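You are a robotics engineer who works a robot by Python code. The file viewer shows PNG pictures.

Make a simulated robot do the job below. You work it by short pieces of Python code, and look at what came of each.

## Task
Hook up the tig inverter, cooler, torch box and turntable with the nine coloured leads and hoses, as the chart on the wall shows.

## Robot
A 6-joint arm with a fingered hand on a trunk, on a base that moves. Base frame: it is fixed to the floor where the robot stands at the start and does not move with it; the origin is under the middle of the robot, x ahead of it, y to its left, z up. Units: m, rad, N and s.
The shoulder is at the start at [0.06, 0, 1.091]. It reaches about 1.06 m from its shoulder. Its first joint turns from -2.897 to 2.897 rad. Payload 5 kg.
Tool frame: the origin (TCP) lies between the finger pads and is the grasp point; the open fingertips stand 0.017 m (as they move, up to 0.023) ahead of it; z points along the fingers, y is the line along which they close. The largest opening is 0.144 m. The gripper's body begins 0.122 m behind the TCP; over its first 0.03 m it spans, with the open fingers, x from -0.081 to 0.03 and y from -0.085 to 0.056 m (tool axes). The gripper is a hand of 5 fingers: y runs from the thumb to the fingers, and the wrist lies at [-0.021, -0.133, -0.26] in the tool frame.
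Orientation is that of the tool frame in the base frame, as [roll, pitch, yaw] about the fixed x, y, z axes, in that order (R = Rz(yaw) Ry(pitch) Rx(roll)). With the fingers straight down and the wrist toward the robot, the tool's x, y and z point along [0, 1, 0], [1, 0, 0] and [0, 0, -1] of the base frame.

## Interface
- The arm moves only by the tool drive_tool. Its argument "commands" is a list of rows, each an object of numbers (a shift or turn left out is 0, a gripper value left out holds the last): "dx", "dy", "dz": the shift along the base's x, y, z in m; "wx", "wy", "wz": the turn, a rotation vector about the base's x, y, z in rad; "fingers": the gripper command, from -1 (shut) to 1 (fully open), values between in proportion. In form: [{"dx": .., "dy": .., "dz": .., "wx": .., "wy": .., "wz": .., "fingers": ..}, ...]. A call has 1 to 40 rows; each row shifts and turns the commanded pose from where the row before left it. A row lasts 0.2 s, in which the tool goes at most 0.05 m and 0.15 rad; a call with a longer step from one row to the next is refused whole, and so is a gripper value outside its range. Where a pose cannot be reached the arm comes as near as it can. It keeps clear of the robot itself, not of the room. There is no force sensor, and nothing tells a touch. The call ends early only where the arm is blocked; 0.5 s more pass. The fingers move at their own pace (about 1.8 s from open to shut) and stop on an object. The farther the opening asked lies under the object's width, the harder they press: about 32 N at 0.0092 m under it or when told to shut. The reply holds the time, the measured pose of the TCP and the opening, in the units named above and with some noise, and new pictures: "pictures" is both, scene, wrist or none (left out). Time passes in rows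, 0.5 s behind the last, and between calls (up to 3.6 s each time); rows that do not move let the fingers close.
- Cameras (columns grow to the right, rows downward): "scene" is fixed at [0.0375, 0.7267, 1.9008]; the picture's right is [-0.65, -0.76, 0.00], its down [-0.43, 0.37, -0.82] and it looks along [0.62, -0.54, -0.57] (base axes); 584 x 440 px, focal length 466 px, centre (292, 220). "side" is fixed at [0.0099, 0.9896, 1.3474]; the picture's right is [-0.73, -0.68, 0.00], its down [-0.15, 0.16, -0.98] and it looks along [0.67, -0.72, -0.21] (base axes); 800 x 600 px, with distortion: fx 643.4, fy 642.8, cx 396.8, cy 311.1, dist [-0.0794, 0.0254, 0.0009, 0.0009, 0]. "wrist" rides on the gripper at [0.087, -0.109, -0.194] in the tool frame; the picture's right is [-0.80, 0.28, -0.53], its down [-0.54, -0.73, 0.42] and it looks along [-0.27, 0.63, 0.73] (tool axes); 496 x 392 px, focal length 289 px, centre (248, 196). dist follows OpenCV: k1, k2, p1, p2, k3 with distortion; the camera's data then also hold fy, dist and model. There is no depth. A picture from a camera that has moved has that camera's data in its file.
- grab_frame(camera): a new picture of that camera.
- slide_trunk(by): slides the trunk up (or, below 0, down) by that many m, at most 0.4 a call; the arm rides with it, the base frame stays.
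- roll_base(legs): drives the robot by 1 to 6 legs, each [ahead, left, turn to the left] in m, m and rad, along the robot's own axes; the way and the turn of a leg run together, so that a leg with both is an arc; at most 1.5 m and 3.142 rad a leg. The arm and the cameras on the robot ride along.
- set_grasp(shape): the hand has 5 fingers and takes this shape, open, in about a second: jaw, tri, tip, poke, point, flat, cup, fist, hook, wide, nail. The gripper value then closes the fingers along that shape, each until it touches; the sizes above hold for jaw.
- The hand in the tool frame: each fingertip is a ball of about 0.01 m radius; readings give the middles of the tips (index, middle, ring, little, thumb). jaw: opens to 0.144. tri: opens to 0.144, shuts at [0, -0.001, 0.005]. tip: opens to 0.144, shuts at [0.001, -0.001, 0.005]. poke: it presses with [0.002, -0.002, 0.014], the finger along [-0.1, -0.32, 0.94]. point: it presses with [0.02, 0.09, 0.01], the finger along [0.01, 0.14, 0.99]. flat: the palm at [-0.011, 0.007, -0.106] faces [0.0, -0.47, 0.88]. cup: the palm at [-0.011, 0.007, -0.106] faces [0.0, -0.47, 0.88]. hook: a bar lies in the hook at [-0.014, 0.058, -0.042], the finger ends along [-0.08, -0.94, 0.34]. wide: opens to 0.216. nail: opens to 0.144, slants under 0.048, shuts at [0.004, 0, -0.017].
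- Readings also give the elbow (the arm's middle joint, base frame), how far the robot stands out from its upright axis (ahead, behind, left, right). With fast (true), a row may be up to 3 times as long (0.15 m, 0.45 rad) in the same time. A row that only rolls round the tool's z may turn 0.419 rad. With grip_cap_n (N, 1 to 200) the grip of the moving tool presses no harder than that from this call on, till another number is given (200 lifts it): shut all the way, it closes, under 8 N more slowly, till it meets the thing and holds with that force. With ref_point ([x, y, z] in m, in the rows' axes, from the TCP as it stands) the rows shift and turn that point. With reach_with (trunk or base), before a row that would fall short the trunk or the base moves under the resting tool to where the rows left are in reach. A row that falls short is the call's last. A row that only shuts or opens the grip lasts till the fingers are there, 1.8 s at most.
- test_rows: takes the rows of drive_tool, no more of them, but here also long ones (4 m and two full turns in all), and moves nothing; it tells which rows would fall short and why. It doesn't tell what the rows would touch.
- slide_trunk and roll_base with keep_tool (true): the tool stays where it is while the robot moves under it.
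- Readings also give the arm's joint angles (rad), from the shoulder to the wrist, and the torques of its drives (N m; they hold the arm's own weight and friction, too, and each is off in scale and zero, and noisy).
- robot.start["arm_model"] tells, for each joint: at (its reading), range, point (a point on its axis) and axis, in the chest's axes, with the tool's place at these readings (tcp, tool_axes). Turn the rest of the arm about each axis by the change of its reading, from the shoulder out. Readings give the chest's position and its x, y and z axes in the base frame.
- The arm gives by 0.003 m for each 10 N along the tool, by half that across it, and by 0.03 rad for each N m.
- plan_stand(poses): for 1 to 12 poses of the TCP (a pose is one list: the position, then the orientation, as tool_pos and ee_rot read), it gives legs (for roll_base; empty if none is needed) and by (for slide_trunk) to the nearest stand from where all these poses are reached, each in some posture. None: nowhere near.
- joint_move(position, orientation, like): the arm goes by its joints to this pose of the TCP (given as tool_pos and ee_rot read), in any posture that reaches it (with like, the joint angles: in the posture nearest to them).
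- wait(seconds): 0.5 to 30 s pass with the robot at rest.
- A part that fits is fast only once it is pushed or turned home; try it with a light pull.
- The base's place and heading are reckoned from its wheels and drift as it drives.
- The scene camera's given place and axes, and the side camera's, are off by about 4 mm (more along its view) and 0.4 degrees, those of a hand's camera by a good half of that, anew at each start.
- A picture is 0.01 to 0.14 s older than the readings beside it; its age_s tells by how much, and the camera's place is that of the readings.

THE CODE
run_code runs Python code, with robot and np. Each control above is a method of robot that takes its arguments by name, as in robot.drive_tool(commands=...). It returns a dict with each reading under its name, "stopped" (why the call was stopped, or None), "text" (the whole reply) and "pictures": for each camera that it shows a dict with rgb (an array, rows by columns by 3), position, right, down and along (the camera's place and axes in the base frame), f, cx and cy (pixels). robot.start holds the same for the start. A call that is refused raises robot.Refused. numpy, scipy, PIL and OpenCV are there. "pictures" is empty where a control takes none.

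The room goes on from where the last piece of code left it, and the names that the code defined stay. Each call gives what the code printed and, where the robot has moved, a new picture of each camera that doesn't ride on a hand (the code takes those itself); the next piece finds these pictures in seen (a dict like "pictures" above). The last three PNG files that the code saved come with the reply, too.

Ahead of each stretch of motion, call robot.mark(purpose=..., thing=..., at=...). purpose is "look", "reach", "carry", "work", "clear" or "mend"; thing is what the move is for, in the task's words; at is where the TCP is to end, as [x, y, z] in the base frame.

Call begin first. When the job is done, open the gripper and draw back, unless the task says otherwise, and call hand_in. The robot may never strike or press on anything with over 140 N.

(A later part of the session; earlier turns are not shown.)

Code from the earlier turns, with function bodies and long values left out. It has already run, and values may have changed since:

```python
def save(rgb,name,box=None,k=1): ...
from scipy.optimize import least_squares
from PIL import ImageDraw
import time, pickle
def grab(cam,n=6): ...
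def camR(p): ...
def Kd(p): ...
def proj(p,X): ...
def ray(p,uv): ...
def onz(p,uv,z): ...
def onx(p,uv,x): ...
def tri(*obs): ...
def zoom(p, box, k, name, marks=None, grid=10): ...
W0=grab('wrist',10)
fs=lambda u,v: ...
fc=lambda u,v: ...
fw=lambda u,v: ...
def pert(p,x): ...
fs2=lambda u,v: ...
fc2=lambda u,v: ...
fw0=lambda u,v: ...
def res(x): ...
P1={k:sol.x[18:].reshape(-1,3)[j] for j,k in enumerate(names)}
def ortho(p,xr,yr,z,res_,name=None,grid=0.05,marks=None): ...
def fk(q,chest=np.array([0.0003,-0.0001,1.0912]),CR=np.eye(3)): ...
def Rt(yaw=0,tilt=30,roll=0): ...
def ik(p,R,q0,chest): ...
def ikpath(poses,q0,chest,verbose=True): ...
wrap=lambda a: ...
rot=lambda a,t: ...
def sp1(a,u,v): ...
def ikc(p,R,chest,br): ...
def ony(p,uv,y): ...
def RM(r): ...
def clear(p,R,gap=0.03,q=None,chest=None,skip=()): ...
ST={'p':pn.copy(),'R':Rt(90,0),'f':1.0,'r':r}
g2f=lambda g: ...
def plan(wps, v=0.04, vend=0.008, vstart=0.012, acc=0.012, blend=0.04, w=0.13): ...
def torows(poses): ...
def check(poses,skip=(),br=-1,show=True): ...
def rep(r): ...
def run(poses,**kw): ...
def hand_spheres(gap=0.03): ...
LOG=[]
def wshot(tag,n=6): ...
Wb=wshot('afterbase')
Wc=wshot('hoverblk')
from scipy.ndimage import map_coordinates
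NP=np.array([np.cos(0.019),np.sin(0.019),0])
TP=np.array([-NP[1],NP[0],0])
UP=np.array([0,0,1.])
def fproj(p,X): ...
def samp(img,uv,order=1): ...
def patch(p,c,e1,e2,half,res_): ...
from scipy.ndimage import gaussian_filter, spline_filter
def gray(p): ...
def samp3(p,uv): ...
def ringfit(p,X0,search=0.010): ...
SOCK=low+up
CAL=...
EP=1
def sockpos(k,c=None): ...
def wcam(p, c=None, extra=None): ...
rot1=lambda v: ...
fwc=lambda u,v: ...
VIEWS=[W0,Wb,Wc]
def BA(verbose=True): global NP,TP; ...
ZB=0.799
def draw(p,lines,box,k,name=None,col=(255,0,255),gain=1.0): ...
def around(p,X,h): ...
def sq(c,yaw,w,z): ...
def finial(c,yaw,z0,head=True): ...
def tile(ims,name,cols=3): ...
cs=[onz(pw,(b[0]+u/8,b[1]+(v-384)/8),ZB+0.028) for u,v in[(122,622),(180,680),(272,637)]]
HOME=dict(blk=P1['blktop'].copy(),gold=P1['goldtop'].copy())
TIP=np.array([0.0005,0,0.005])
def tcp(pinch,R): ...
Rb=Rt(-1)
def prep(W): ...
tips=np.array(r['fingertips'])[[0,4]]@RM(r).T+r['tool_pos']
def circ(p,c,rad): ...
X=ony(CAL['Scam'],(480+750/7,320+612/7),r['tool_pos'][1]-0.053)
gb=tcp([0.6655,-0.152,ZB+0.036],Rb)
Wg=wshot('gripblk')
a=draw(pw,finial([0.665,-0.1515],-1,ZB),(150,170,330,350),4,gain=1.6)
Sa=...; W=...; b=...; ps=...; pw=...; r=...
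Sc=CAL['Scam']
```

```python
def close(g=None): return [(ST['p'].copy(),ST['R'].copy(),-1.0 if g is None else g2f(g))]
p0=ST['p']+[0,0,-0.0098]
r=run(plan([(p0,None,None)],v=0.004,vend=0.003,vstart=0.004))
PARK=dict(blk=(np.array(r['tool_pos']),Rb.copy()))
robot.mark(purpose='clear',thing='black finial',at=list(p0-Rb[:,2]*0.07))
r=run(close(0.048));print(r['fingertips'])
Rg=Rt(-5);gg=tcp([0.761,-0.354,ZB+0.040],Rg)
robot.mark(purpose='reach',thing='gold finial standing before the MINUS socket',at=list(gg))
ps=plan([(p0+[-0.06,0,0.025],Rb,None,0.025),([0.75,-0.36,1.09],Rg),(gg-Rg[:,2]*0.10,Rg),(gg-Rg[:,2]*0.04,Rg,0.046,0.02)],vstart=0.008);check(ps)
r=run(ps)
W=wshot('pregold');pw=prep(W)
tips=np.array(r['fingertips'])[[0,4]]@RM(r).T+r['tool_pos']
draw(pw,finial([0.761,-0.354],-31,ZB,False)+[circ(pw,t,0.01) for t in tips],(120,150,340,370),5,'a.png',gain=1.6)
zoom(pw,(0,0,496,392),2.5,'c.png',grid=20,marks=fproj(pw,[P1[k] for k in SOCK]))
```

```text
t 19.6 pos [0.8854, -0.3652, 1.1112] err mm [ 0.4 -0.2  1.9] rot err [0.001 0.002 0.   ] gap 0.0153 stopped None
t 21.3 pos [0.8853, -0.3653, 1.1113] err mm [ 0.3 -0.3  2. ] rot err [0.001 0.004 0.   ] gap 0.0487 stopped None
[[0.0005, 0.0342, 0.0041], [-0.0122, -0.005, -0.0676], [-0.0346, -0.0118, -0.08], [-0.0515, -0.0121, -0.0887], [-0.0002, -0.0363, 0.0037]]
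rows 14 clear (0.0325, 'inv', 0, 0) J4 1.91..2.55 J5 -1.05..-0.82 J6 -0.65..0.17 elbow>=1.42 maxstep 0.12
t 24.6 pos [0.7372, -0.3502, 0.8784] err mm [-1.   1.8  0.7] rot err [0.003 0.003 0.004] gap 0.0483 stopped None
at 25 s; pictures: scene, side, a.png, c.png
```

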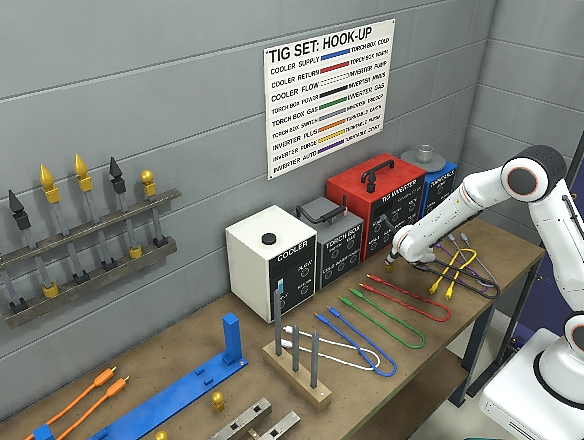

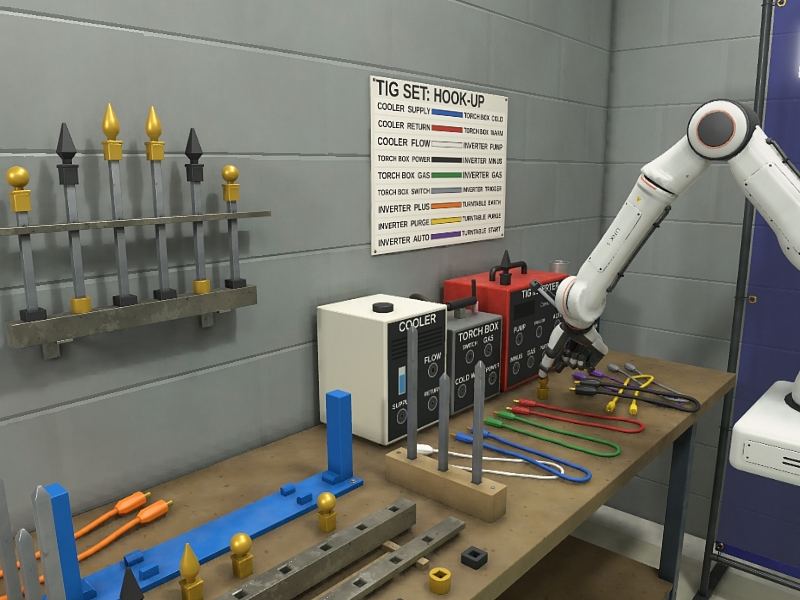

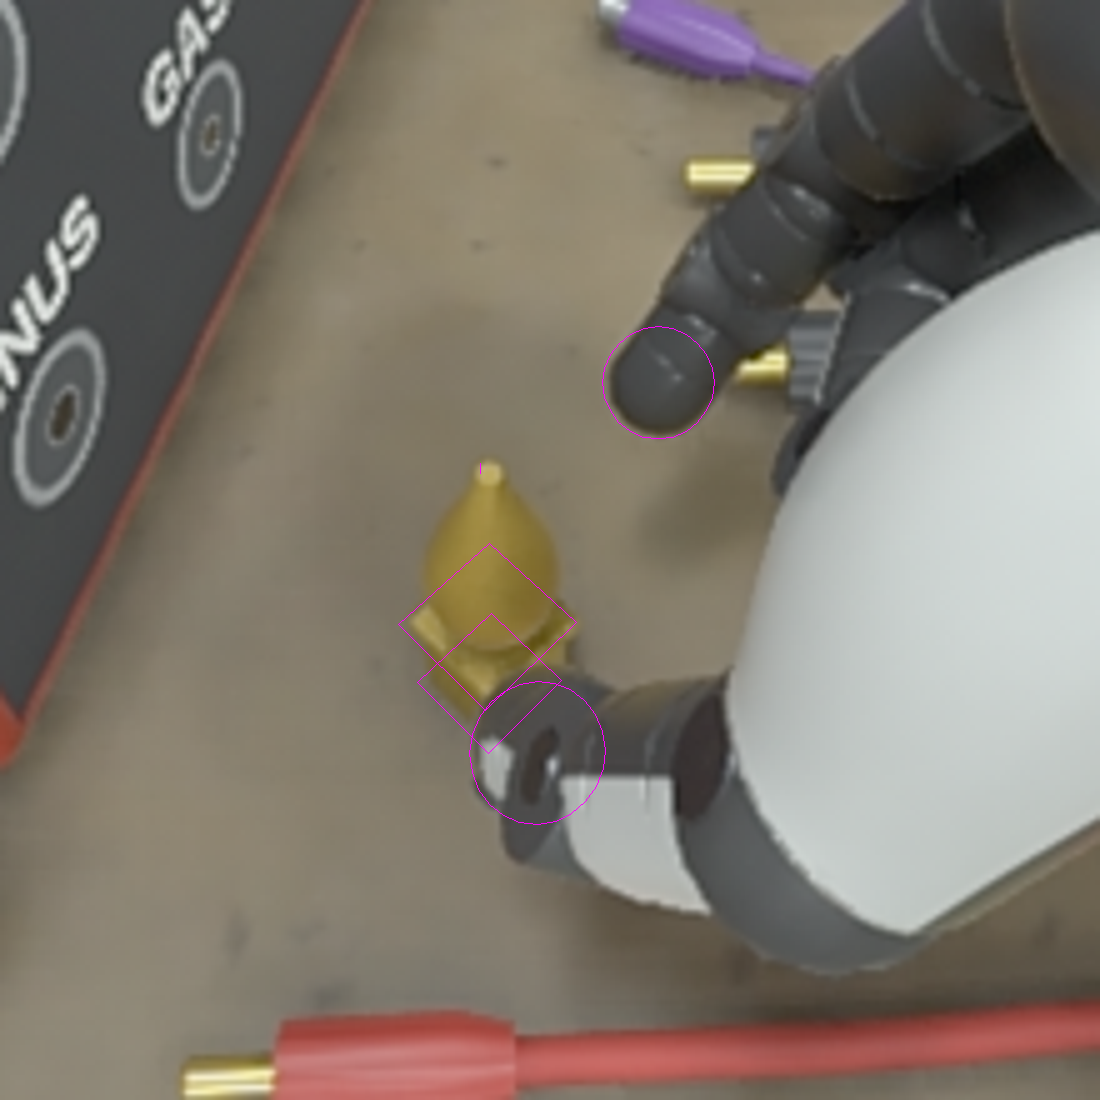

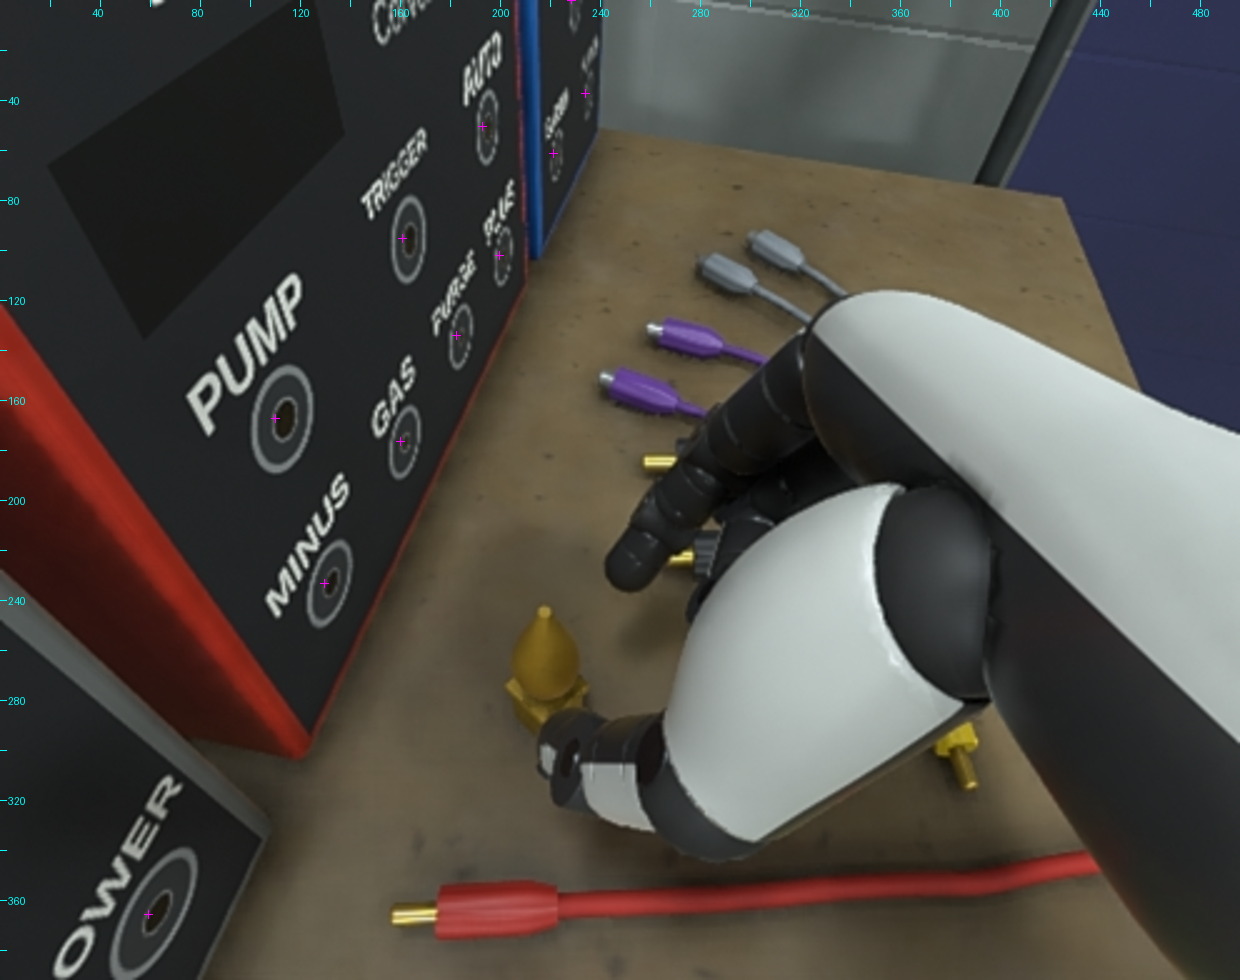

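```python
def rings(W,search=0.006,keys=None):
    pw=wcam(W);o={}
    for k in keys or SOCK:
        v=P1[k]-pw['position'];d=np.linalg.norm(v)
        if d>0.62 or (v@NP)/d<0.16: continue
        f=ringfit(pw,P1[k],search)
        if f and f['n']>=30 and f['rms']<0.0005:o[k]=f
    W['rings']=o
    return {k:(((f['X']-P1[k])@np.array([TP,UP]).T*1000).round(1).tolist(),round(f['rad']*1e3,1),f['n']) for k,f in o.items()}
for W in LOG:
    if 'raw' not in W:prep(W)
    if W['tag'] in('preblk','gripblk','pregold'): print(W['tag'],rings(W,0.008));VIEWS.append(W)
gg=tcp([0.7605,-0.3545,ZB+0.040],Rg)
r=run(plan([(gg,Rg,0.04)],v=0.012,vend=0.006)+[(gg,Rg,-1.0)]);print(r['fingertips'])
Wg=wshot('gripgold');pw=prep(Wg);gz=r['tool_pos'][2];gp=np.array(r['tool_pos'])
a=draw(pw,finial([0.7605,-0.354],-31,ZB,False),(150,170,330,350),4,gain=1.6)
if 0.010<r['finger_gap']<0.03:
    pb=np.array([0.885,-0.50,1.069+gz-ZB])
    robot.mark(purpose='carry',thing='gold finial, parked on the inverter top',at=list(pb))
    ps=plan([(gg+[-0.005,0,0.05],Rg,None,0.02),([0.755,-0.44,1.09],Rg),([0.80,-0.49,pb[2]+0.04],Rg),(pb+[0,0,0.035],Rg),(pb+[0,0,0.010],Rg,None,0.012)],vstart=0.006);check(ps[3:])
    r=run(ps);print(r['fingertips'])
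    W=wshot('parkgold');pw=prep(W)
    c=np.array(r['tool_pos'])-gp+[0.7605,-0.354,ZB]
    b=draw(pw,finial(c,-31,c[2],False),(150,170,330,350),4,gain=1.6);tile([a,b],'a.png')
    Sa=grab('side',4);Sa.update({k:Sc[k] for k in('position','right','down','along')});draw(Sa,finial(c,-31,c[2],False),(470,230,590,320),9,'b.png')
```

```text
preblk {'COLD': ([-1.1, -1.3], np.float64(14.8), 48), 'WARM': ([-1.2, -1.3], np.float64(14.8), 48), 'POWER': ([-1.3, -1.2], np.float64(14.8), 48), 'MINUS': ([-1.6, -1.0], np.float64(14.8), 48), 'IGAS': ([-1.8, -0.9], np.float64(14.8), 48), 'IPURGE': ([-1.9, -0.8], np.float64(14.5), 43), 'TGAS': ([-1.3, -1.0], np.float64(14.8), 48), 'PUMP': ([-1.6, -0.9], np.float64(14.8), 48)}
gripblk {'COLD': ([-2.4, -0.3], np.float64(14.8), 47), 'WARM': ([-2.6, -0.3], np.float64(14.8), 48), 'POWER': ([-2.9, -0.3], np.float64(14.9), 48), 'MINUS': ([-3.4, -0.2], np.float64(14.8), 48), 'IGAS': ([-4.1, -0.1], np.float64(14.8), 46), 'IPURGE': ([-4.9, -0.1], np.float64(14.7), 47), 'PLUS': ([-5.8, -0.2], np.float64(14.7), 42), 'TGAS': ([-2.6, 0.0], np.float64(14.9), 48)}
pregold {'POWER': ([-1.3, -4.0], np.float64(14.9), 39), 'MINUS': ([-2.7, -4.3], np.float64(14.9), 48), 'IGAS': ([-4.1, -4.7], np.float64(15.0), 48), 'IPURGE': ([-5.8, -5.1], np.float64(15.0), 46), 'PUMP': ([-3.2, -3.6], np.float64(15.0), 48), 'TRIGGER': ([-5.1, -3.9], np.float64(15.0), 48), 'AUTO': ([-7.7, -4.2], np.float64(14.9), 44)}
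t 27.4 pos [0.7581, -0.3543, 0.8443] err mm [ 0.5 -0.1  1.2] rot err [0.003 0.003 0.004] gap 0.0183 stopped None
[[0.0015, 0.0174, 0.006], [-0.0121, -0.0061, -0.075], [-0.0344, -0.0109, -0.0867], [-0.0508, -0.0102, -0.0934], [0.0, -0.0205, 0.0043]]
rows 14 clear (0.0402, 'handle', 8, 13) J4 2.00..2.65 J5 -1.04..-0.82 J6 -0.88..0.03 elbow>=1.21 maxstep 0.14
t 31.2 pos [0.8858, -0.4993, 1.122] err mm [ 0.8  0.7 -2.3] rot err [0.003 0.003 0.004] gap 0.0175 stopped None
[[0.0015, 0.0174, 0.006], [-0.0123, -0.0029, -0.0829], [-0.0349, -0.0055, -0.0919], [-0.0518, -0.0082, -0.1003], [0.0012, -0.0196, 0.004]]
at 31 s; pictures: scene, side, a.png, b.png
```

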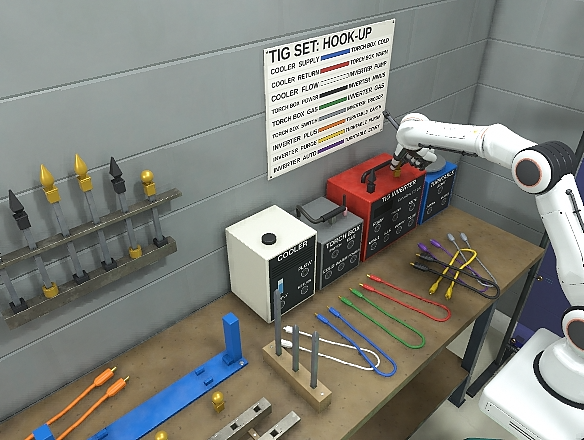

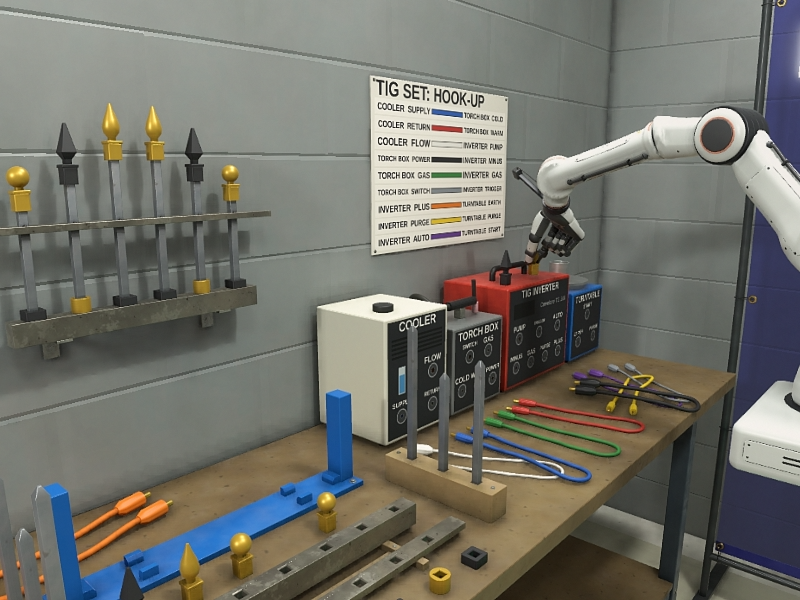

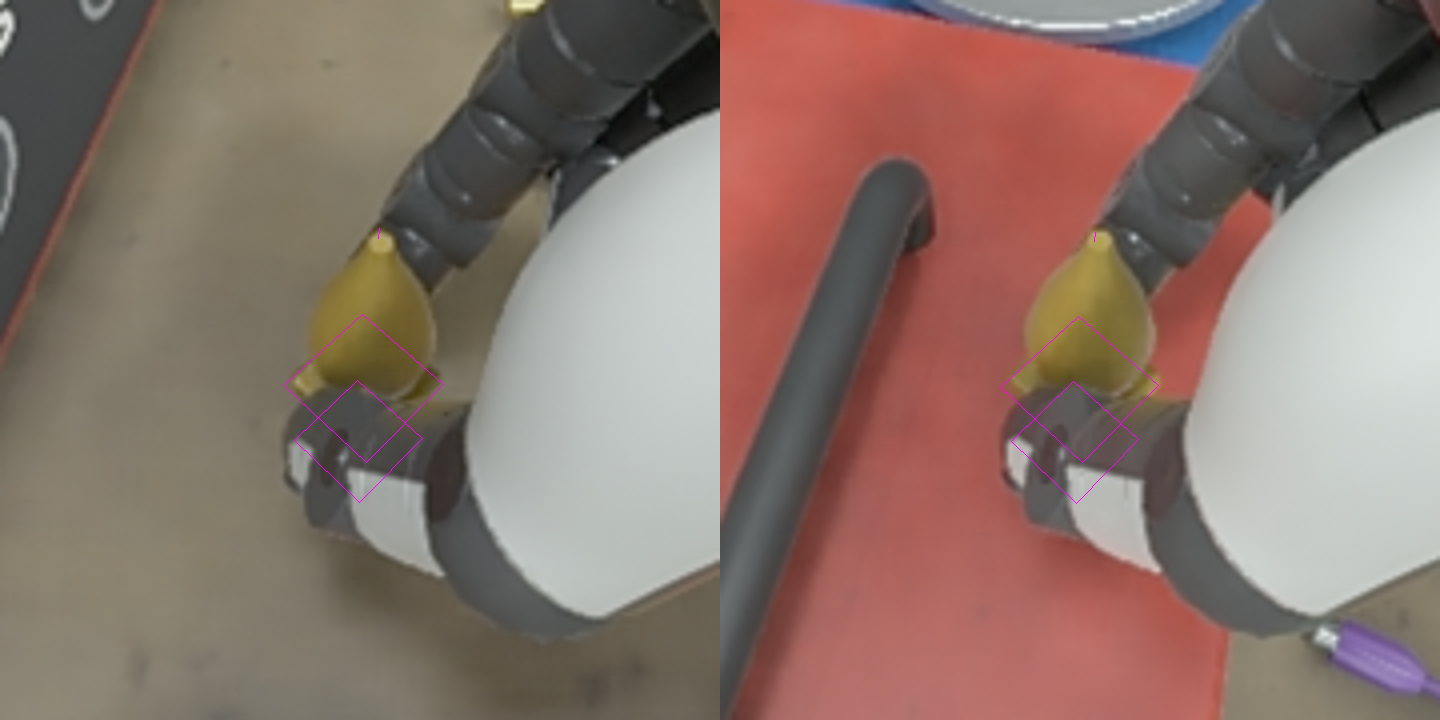

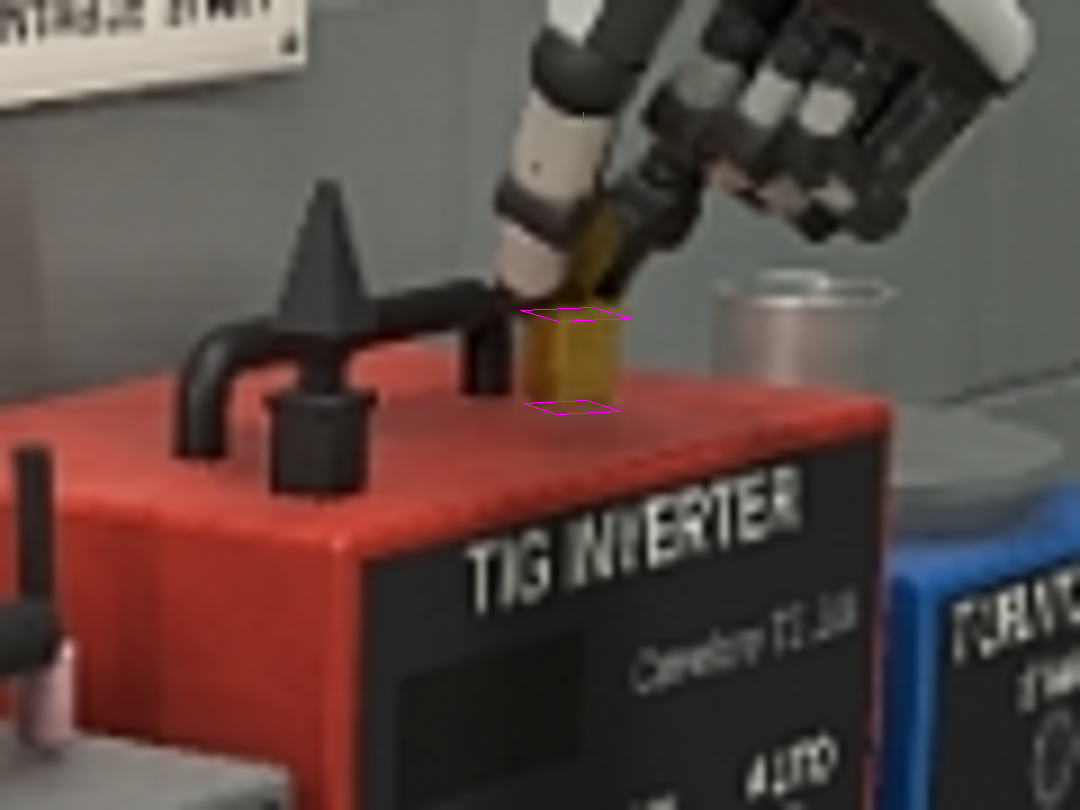

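```python
p0=ST['p']+[0,0,-0.0102]
r=run(plan([(p0,None,None)],v=0.004,vend=0.003,vstart=0.004))
PARK['gold']=(np.array(r['tool_pos']),Rg.copy())
robot.mark(purpose='clear',thing='gold finial',at=list(p0+[-0.09,0,0.025]))
r=run(close(0.048))
r=run(plan([(p0+[-0.06,0,0.025],Rg,None,0.025),([0.76,-0.47,1.10],Rt(0))],vstart=0.008))
for W in LOG: print(W['tag'],W['spread'],W['age_s'],(RM(W['r']).T@(W['raw']['position']-np.array(W['r']['tool_pos']))).round(4))
Wg=[W for W in LOG if W['tag']=='gripgold'][0];print(rings(Wg,0.008));VIEWS.append(Wg)
t0=time.time();ex=BA();print(time.time()-t0);print(ex)
for k in SOCK:print(k,P1[k],round(CAL['y'][k],4))
```

```text
t 32.3 pos [0.8854, -0.4986, 1.1129] err mm [ 0.4  1.4 -1.2] rot err [0.003 0.002 0.004] gap 0.0175 stopped None
t 34.0 pos [0.8853, -0.4986, 1.113] err mm [ 0.3  1.4 -1.1] rot err [0.003 0.003 0.004] gap 0.0488 stopped None
t 35.9 pos [0.7577, -0.4708, 1.1013] err mm [-2.3 -0.8  1.3] rot err [0.006 0.001 0.001] gap 0.0489 stopped None
afterbase [0. 0. 0.] 0.018 [ 0.0875 -0.1083 -0.1947]
hoverblk [0. 0. 0.] 0.032 [ 0.0872 -0.1086 -0.1947]
preblk [0. 0. 0.] 0.042 [ 0.0864 -0.1086 -0.1927]
gripblk [0. 0. 0.] 0.032 [ 0.0881 -0.1075 -0.1938]
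parkblk [0. 0. 0.] 0.044 [ 0.0857 -0.1091 -0.1942]
pregold [0. 0. 0.] 0.041 [ 0.0861 -0.1077 -0.1938]
gripgold [0. 0. 0.] 0.015 [ 0.0861 -0.1092 -0.1921]
parkgold [0. 0. 0.] 0.041 [ 0.0866 -0.1098 -0.1948]
{'POWER': ([-1.1, -4.1], np.float64(15.0), 33), 'MINUS': ([-3.0, -4.2], np.float64(15.0), 48), 'IGAS': ([-4.8, -4.5], np.float64(15.0), 48), 'IPURGE': ([-6.8, -4.8], np.float64(15.1), 47), 'PUMP': ([-3.3, -3.1], np.float64(15.1), 48), 'TRIGGER': ([-5.7, -3.2], np.float64(15.1), 48), 'AUTO': ([-8.9, -3.4], np.float64(15.1), 45)}
rms 0.62 mount [-0.0015  0.0001 -0.0027  0.0001 -0.0004 -0.0044] sd [0.001  0.0011 0.0024 0.0007 0.001  0.0012]
ep {1: array([0., 0., 0.]), 0: array([-0.0039,  0.0032,  0.0005])} S [-0.0013  0.0054  0.0002 -0.0005 -0.0038 -0.005 ] C [ 0.0013 -0.0016 -0.0023  0.0024 -0.0012 -0.0018]
d 0.8390(0.0011) ang 0.0142 z [0.8588 0.9339] [0.0026 0.0025] dm [-0.0001  0.     -0.      0.    ]
extra max [0.0002 0.0008 0.0007 0.0011 0.0008 0.0008]
24.94625163078308
[[-0.     -0.     -0.0001 -0.      0.0005  0.    ]
 [ 0.     -0.      0.      0.0009 -0.0002 -0.0007]
 [-0.0002 -0.0004 -0.0001 -0.0005  0.0008 -0.0008]
 [ 0.      0.      0.0001  0.0001 -0.0002 -0.0008]
 [-0.      0.0008 -0.0007  0.0011  0.0002  0.0003]
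 [ 0.0001  0.0001  0.0003 -0.001   0.      0.0008]
 [ 0.0001 -0.0002  0.0001 -0.0002 -0.      0.0005]]
SUPPLY [0.8379 0.0796 0.8588] 0.0677
RETURN [ 0.8393 -0.0206  0.8588] -0.0325
COLD [ 0.8409 -0.129   0.8588] -0.1409
WARM [ 0.8418 -0.191   0.8588] -0.2029
POWER [ 0.8427 -0.2531  0.8588] -0.265
MINUS [ 0.8442 -0.361   0.8588] -0.373
IGAS [ 0.8452 -0.4342  0.8588] -0.4462
IPURGE [ 0.8463 -0.5083  0.8588] -0.5203
PLUS [ 0.8473 -0.5814  0.8588] -0.5934
EARTH [ 0.8492 -0.7068  0.8588] -0.7188
TPURGE [ 0.8506 -0.8068  0.8588] -0.8189
FLOW [ 0.8393 -0.0207  0.9339] -0.0326
SWITCH [ 0.8413 -0.156   0.9339] -0.1679
TGAS [ 0.8424 -0.2311  0.9339] -0.2431
PUMP [ 0.8443 -0.371   0.9339] -0.3829
TRIGGER [ 0.8458 -0.4712  0.9339] -0.4832
AUTO [ 0.8472 -0.5713  0.9339] -0.5833
START [ 0.8499 -0.7572  0.9339] -0.7692
at 36 s; pictures: scene, side
```

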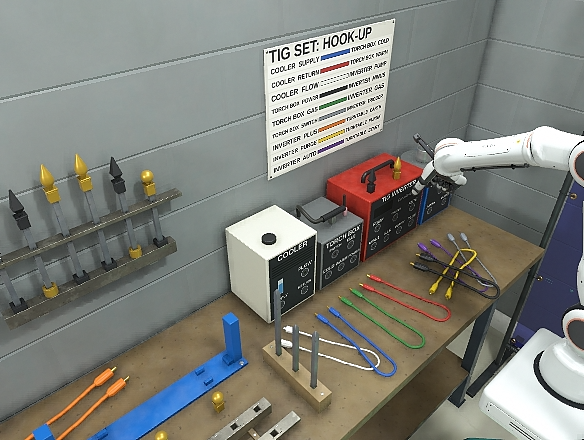

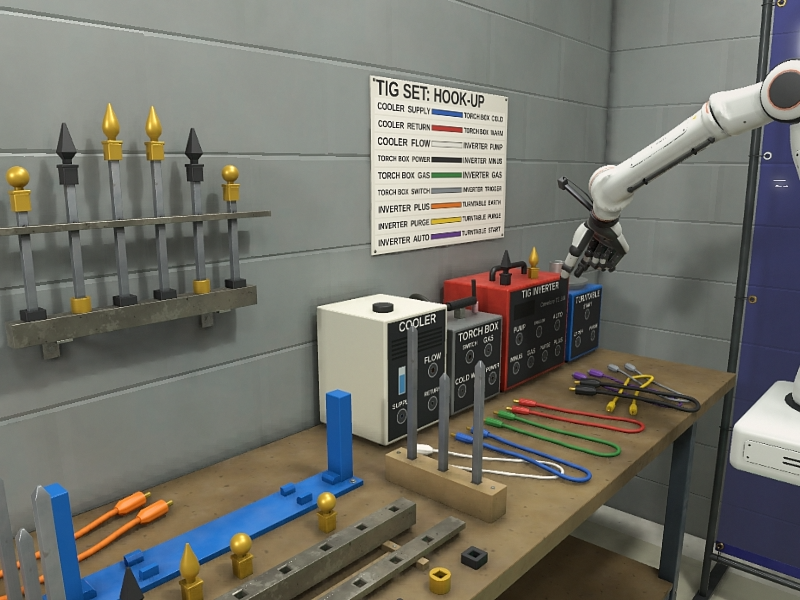

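```python
from scipy.spatial import ConvexHull
from matplotlib.path import Path as MPath
```

```text
Traceback (most recent call last):
  File "code22", line 2, in <module>
    from matplotlib.path import Path as MPath
ModuleNotFoundError: No module named 'matplotlib'
at 36 s; pictures: none, as the robot has not moved
```

```python
LG={W['tag']:W for W in LOG}
a=draw(wcam(LG['gripgold']),[],(130,330,270,392),9,gain=1.3)
b=draw(wcam(LG['pregold']),[],(230,80,330,180),6,gain=1.3)
c=draw(wcam(LG['parkblk']),[],(320,300,420,360),7,gain=1.3)
d=draw(wcam(LG['gripblk']),[],(60,160,220,300),8,gain=1.3)
tile([a,b,c],'a.png',1);d.save('b.png')
Wh=wshot('afterpark');pw=prep(Wh);zoom(pw,(0,0,496,392),2.5,'c.png',grid=20)
```

```text
at 36 s; pictures: a.png, b.png, c.png
```

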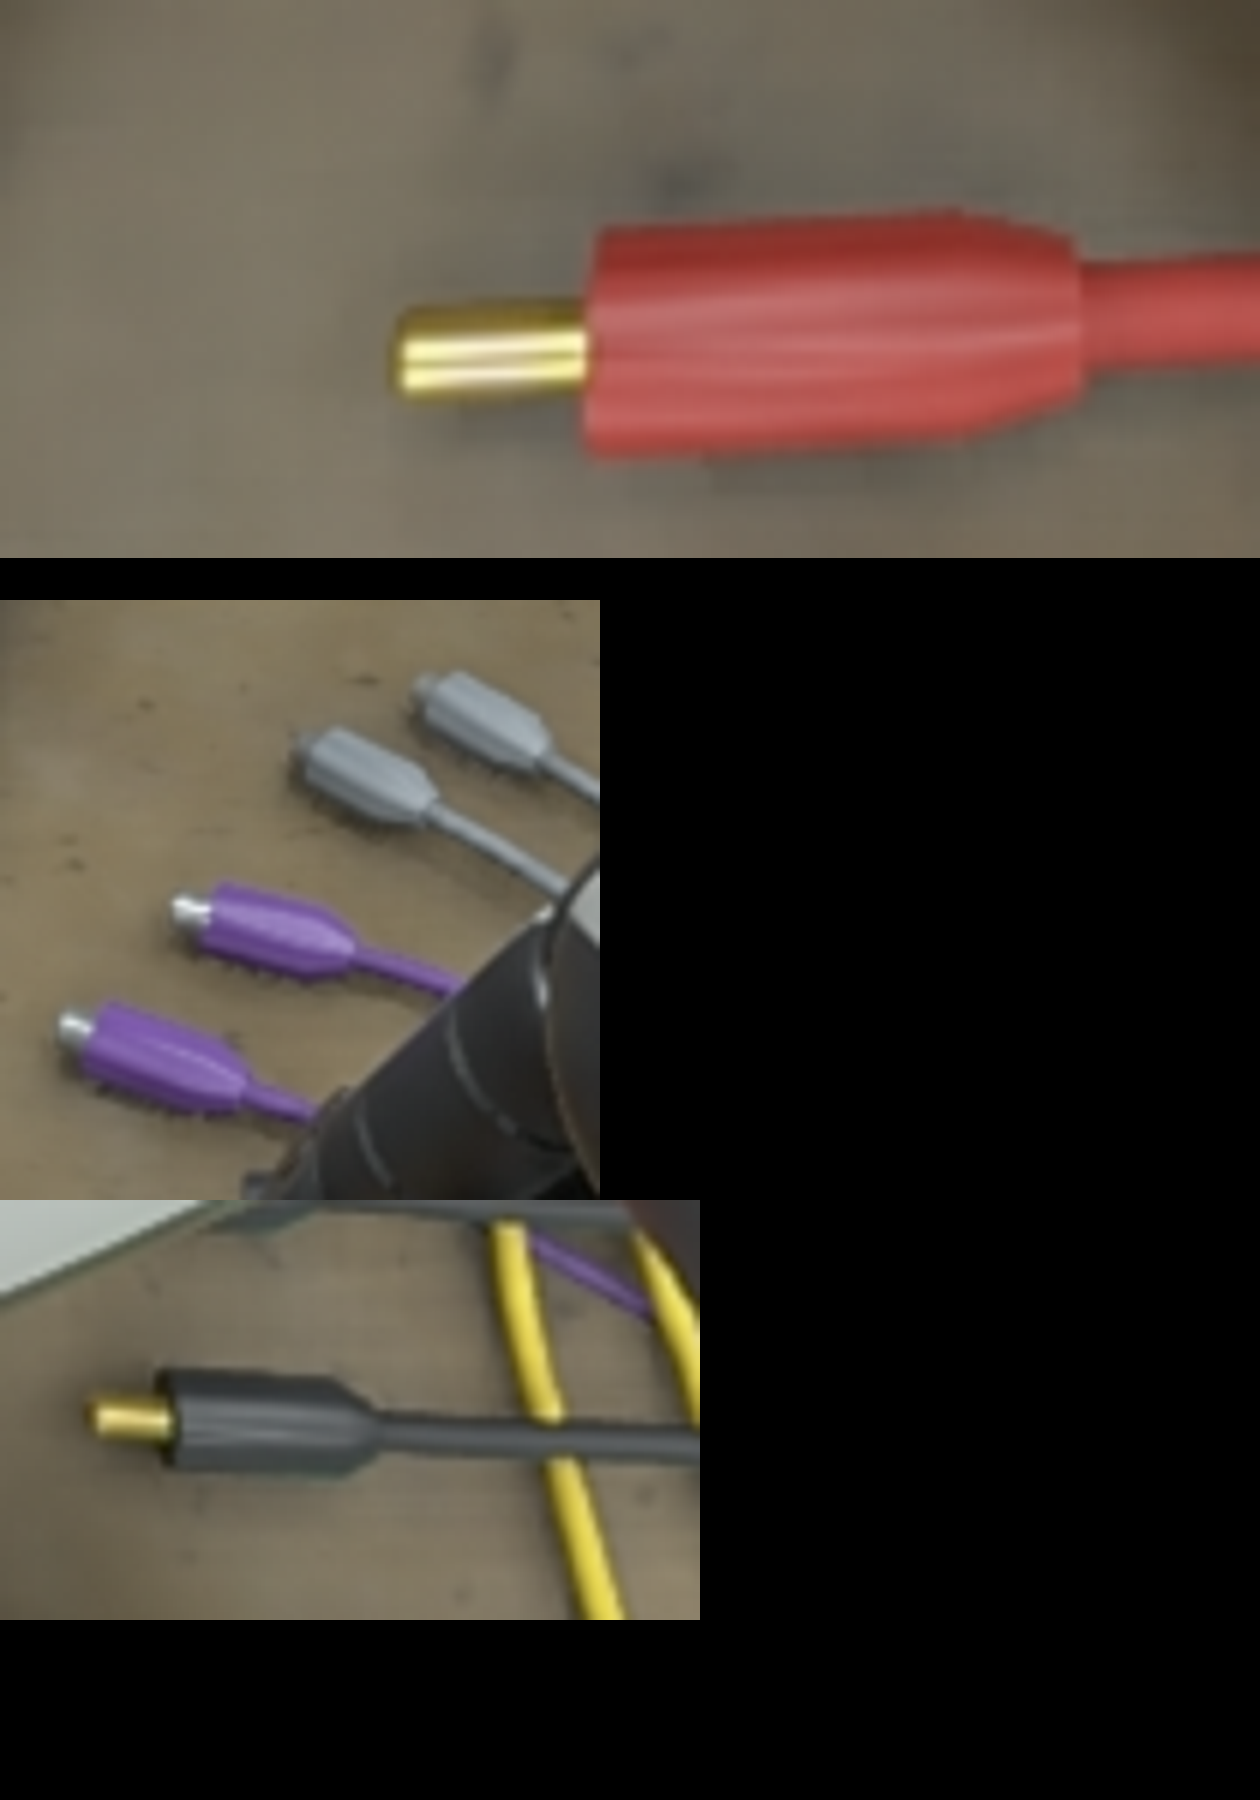

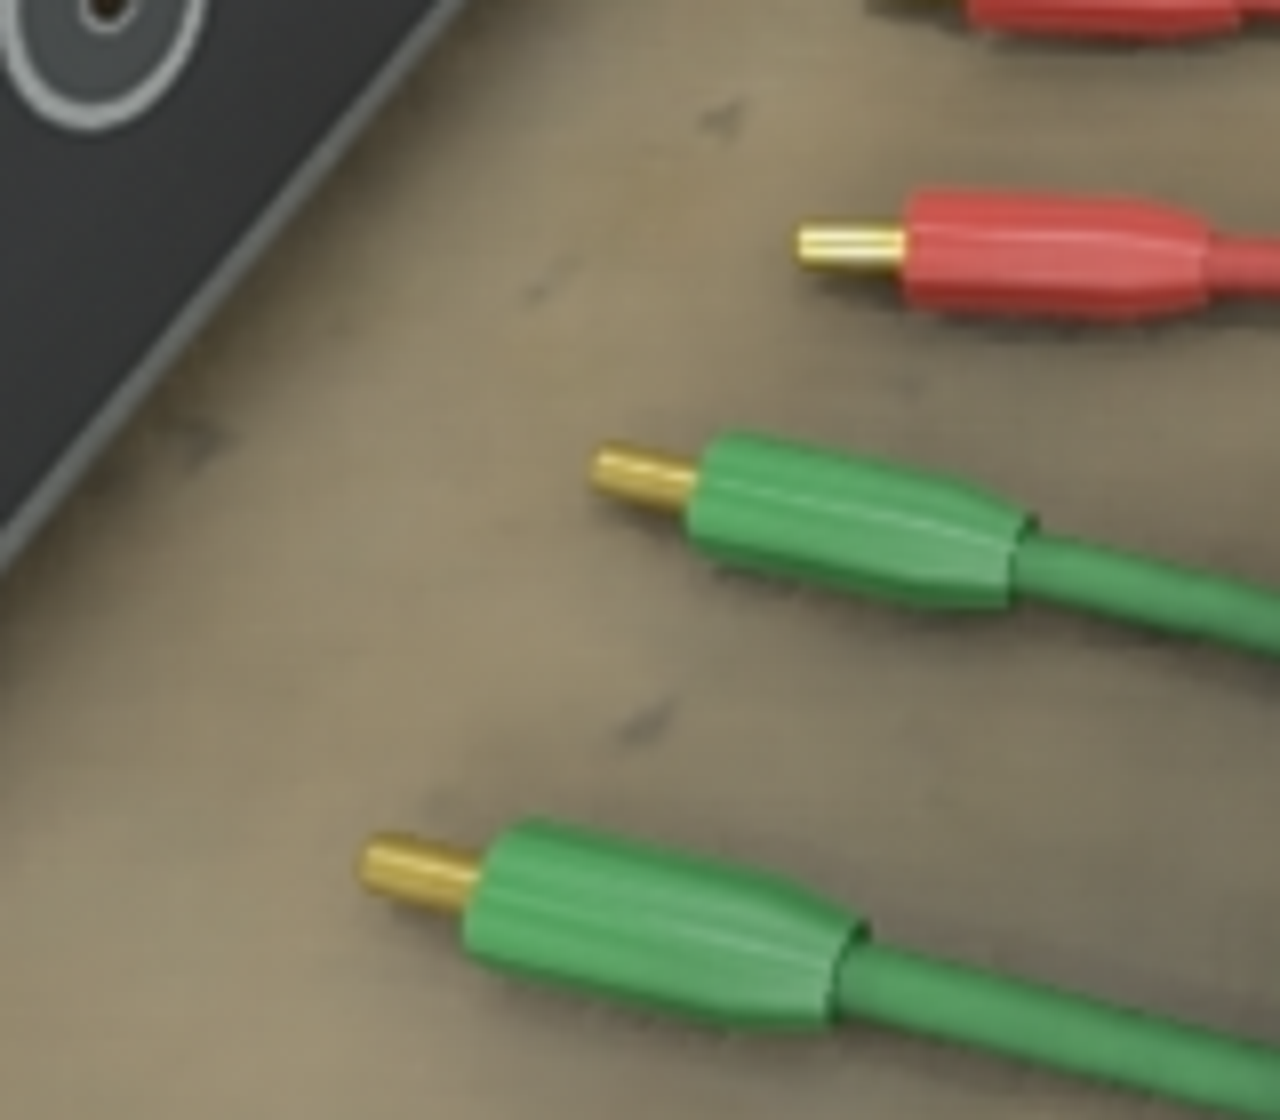

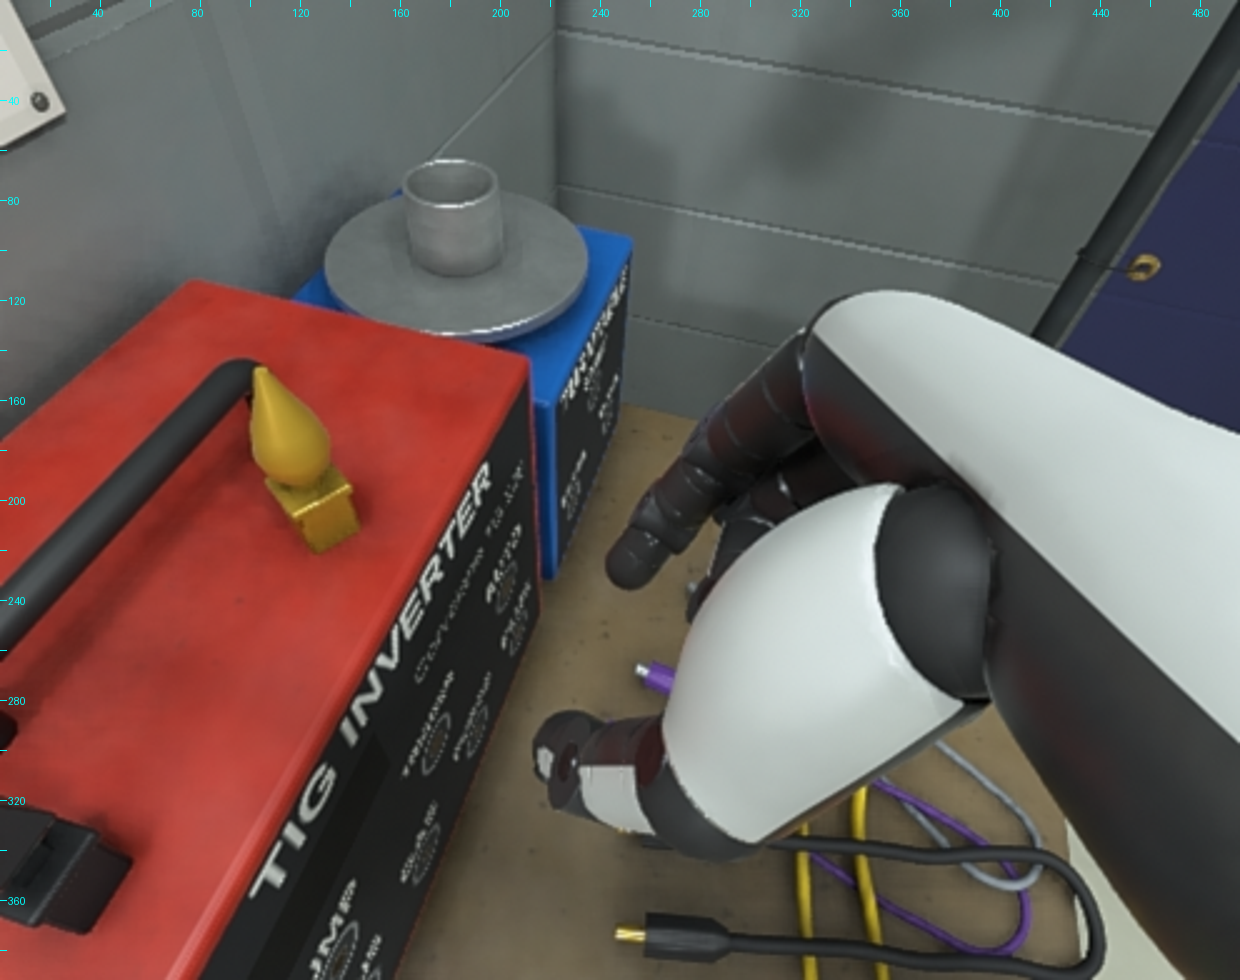

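```python
SH=dict(hose=dict(rp=.0033,lp=.014,rb=.0083,lc=.028,lb=.038,rt=.0055),weld=dict(rp=.0043,lp=.018,rb=.011,lc=.036,lb=.048,rt=.006),sig=dict(rp=.005,lp=.009,rb=.010,lc=.03,lb=.042,rt=.004))
AN=np.linspace(0,2*np.pi,40,endpoint=False)
def axis(x): return np.array([np.cos(x[3])*np.cos(x[4]),np.sin(x[3])*np.cos(x[4]),np.sin(x[4])])
def parts(x,sh):
    u=axis(x);e1=np.cross(u,UP);e1/=np.linalg.norm(e1);e2=np.cross(e1,u);D=np.cos(AN)[:,None]*e1+np.sin(AN)[:,None]*e2;F=x[:3]
    c=lambda s,r:F+u*s+r*D
    return [np.r_[c(0,sh['rp']),c(sh['lp']-0.0006,sh['rp']),c(sh['lp'],sh['rp']-0.0006)],np.r_[c(0,sh['rb']),c(-sh['lc'],sh['rb']),c(-sh['lb'],sh['rt'])]]
def hull(uv):
    h=ConvexHull(uv);return uv[h.vertices],h.equations
def sampc(p,uv):
    if 'cs' not in p:p['cs']=[spline_filter(p['f32'][...,i],3) for i in range(3)]
    return np.stack([map_coordinates(c,[uv[:,1]-.5,uv[:,0]-.5],order=3,mode='nearest',prefilter=False) for c in p['cs']],1)
def edges(p,x,sh,rng=2.0,mask=None,step=1.0,usepin=True):
    Ps=parts(x,sh);Hs=[hull(fproj(p,P)) for P in Ps];out=[];u=axis(x)
    f2=fproj(p,[x[:3],x[:3]+u*0.01]);ax2=(f2[1]-f2[0]);ax2/=np.linalg.norm(ax2)
    for i,(V,E) in enumerate(Hs):
        if i==0 and not usepin:continue
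        V2=np.r_[V,V[:1]];d=np.diff(V2,axis=0);L=np.linalg.norm(d,axis=1);cs=np.r_[0,np.cumsum(L)];s=np.arange(0,cs[-1],step);j=np.clip(np.searchsorted(cs,s,side='right')-1,0,len(L)-1)
        Q=V2[j]+d[j]*((s-cs[j])/L[j])[:,None];N=np.c_[d[j,1],-d[j,0]]/L[j][:,None]
        Eo=Hs[1-i][1];do=(Q@Eo[:,:2].T+Eo[:,2]).max(1)
        ok=do>(1.5 if i==0 else 1.0)
        if i==1: ok&=(N@ax2>-0.6)
        H,Wd=p['f32'].shape[:2];ok&=(Q[:,0]>3)&(Q[:,0]<Wd-3)&(Q[:,1]>3)&(Q[:,1]<H-3)
        if mask is not None: ok&=~mask(Q)
        Q,N=Q[ok],N[ok]
        if not len(Q):continue
        ts=np.arange(-rng-0.75,rng+0.76,0.125);C=sampc(p,(Q[:,None]+N[:,None]*ts[None,:,None]).reshape(-1,2)).reshape(len(Q),len(ts),3)
        Y=C.mean(2,keepdims=True);Fe=np.concatenate([0.6*np.sqrt(np.clip(Y,1,None))*16,2.0*(C-Y)*(130/(np.clip(Y,0,None)+40))],2)
        G=np.linalg.norm(Fe[:,8:]-Fe[:,:-8],axis=2);tg=ts[4:-4];sc=G*np.exp(-0.5*(tg/(rng*0.9))**2);k=sc.argmax(1)
        for a in range(len(Q)):
            kk=k[a]
            while 0<kk<len(tg)-1 and max(G[a,kk-1],G[a,kk+1])>G[a,kk]:kk+=1 if G[a,kk+1]>G[a,kk-1] else -1
            if kk in(0,len(tg)-1) or G[a,kk]<7:continue
            g0,g1,g2=G[a,kk-1:kk+2];t=tg[kk]+0.125*0.5*(g0-g2)/min(g0-2*g1+g2,-1e-9)
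            out.append((i,*(Q[a]+N[a]*t),*N[a],min(1,G[a,kk]/25)))
    return np.array(out).reshape(-1,6)
def eres(p,x,sh,E):
    Ps=parts(x,sh);r=np.zeros(len(E))
    for i in(0,1):
        m=E[:,0]==i
        if m.any():r[m]=(E[m,3:5]@fproj(p,Ps[i]).T).max(1)-(E[m,3:5]*E[m,1:3]).sum(1)
    return r
def plugfit(views,x0,sh,prior=None,free=(),iters=(3,2,1.3,1.3),masks=None,wts=None,usepin=True):
    x=np.array(x0,float);sh=dict(sh);masks=masks or [None]*len(views);wts=wts or [1]*len(views)
    for rng in iters:
        Es=[edges(p,x,sh,rng,m,usepin=usepin) for p,m in zip(views,masks)]
        def f(z):
            s=dict(sh);s.update(zip(free,z[5:]));r=[eres(p,z[:5],s,E)*E[:,5]*w/0.35 for p,E,w in zip(views,Es,wts)]
            r=np.concatenate(r);r=np.sign(r)*np.sqrt(np.log1p(r*r))
            return np.r_[r,prior(z[:5]) if prior else [],(z[:5]-x0)/[.02,.02,.02,.5,.5],(z[5:]-[sh[k] for k in free])/0.005]
        s=least_squares(f,np.r_[x,[sh[k] for k in free]],x_scale=[.001]*3+[.03]*2+[.001]*len(free),diff_step=None);x=s.x[:5];sh.update(zip(free,s.x[5:]))
    sd=np.sqrt(np.diag(np.linalg.inv(s.jac.T@s.jac)))
    rms=[round(float(np.median(np.abs(eres(p,x,sh,E)))),2) if len(E) else None for p,E in zip(views,Es)]
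    return dict(x=x,sh=sh,sd=sd,rms=rms,Es=Es,n=[len(E) for E in Es],tip=x[:3]+axis(x)*sh['lp'])
def showplug(p,x,sh,E=None,h=40,k=5,gain=1.3,extra=(),ctr=None):
    box=around(p,x[:3]-axis(x)*0.008 if ctr is None else ctr,h);im=draw(p,list(extra),box,k,gain=gain,col=(0,255,255));d=ImageDraw.Draw(im)
    for P in parts(x,sh):
        V,_=hull(fproj(p,P));V=(np.r_[V,V[:1]]-box[:2])*k;d.line([tuple(v) for v in V],fill=(255,0,255))
    if E is not None:
        for e in E:q=(e[1:3]-box[:2])*k;d.point(tuple(q),fill=(255,255,255));d.point((q[0]+1,q[1]),fill=(0,0,0))
    return im
EX={id(p):e for p,e in zip(VIEWS,ex)}
def vcam(W): return wcam(W,None,EX.get(id(W)))
def fromtip(tip,yaw,sh): 
    x=np.r_[tip,np.radians(yaw),0];x[:3]-=axis(x)*sh['lp'];return x
ims=[];PL={}
for k,yaw,vs in[('g2',0,[Wc,LG['preblk'],LG['gripblk'],Wb,W0]),('g1',0,[Wc,LG['preblk'],LG['gripblk'],Wb,W0]),('r2',14,[Wc,LG['preblk'],LG['pregold'],LG['gripgold'],Wb,W0]),('r1',14,[Wc,LG['preblk'],LG['gripblk'],Wb,W0])]:
    vv=[vcam(W) for W in vs];f=plugfit(vv,fromtip(P1[k+'tip'],yaw,SH['hose']),SH['hose'],free=('rp','lp','rb','lc','rt'));PL[k]=f['x']
    print(k,f['x'],{a:round(float(b)*1e3,2) for a,b in f['sh'].items()},f['rms'],f['sd'][:5])
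    ims+=[showplug(p,f['x'],f['sh'],E,h=36,k=5) for p,E in list(zip(vv,f['Es']))[:4]]
tile(ims,'a.png',4)
```

```text
g2 [ 0.769  -0.1777  0.8075  0.056  -0.    ] {'rp': 3.58, 'lp': 16.34, 'rb': 8.04, 'lc': 29.22, 'lb': 38.0, 'rt': 5.91} [0.08, 0.13, 0.17, 0.11, 0.19] [0.0002 0.0001 0.0002 0.0053 0.0101]
g1 [ 0.7659 -0.1227  0.8078  0.0492 -0.0314] {'rp': 3.45, 'lp': 16.48, 'rb': 7.97, 'lc': 29.58, 'lb': 38.0, 'rt': 5.81} [0.16, 0.1, 0.17, 0.24, 0.18] [0.0002 0.0001 0.0003 0.0042 0.0122]
r2 [ 0.7776 -0.2751  0.8075  0.2876  0.016 ] {'rp': 1.75, 'lp': 16.21, 'rb': 8.19, 'lc': 30.9, 'lb': 38.0, 'rt': 5.42} [0.26, 0.21, 0.19, 0.2, 0.3, 0.27] [0.0001 0.     0.0001 0.003  0.0076]
r1 [ 0.7632 -0.2223  0.8076  0.2569  0.0119] {'rp': 2.13, 'lp': 15.29, 'rb': 8.28, 'lc': 31.07, 'lb': 38.0, 'rt': 6.49} [0.25, 0.18, 0.11, 0.18, 0.23] [0.0002 0.0002 0.0002 0.0066 0.0096]
at 36 s; pictures: a.png
```

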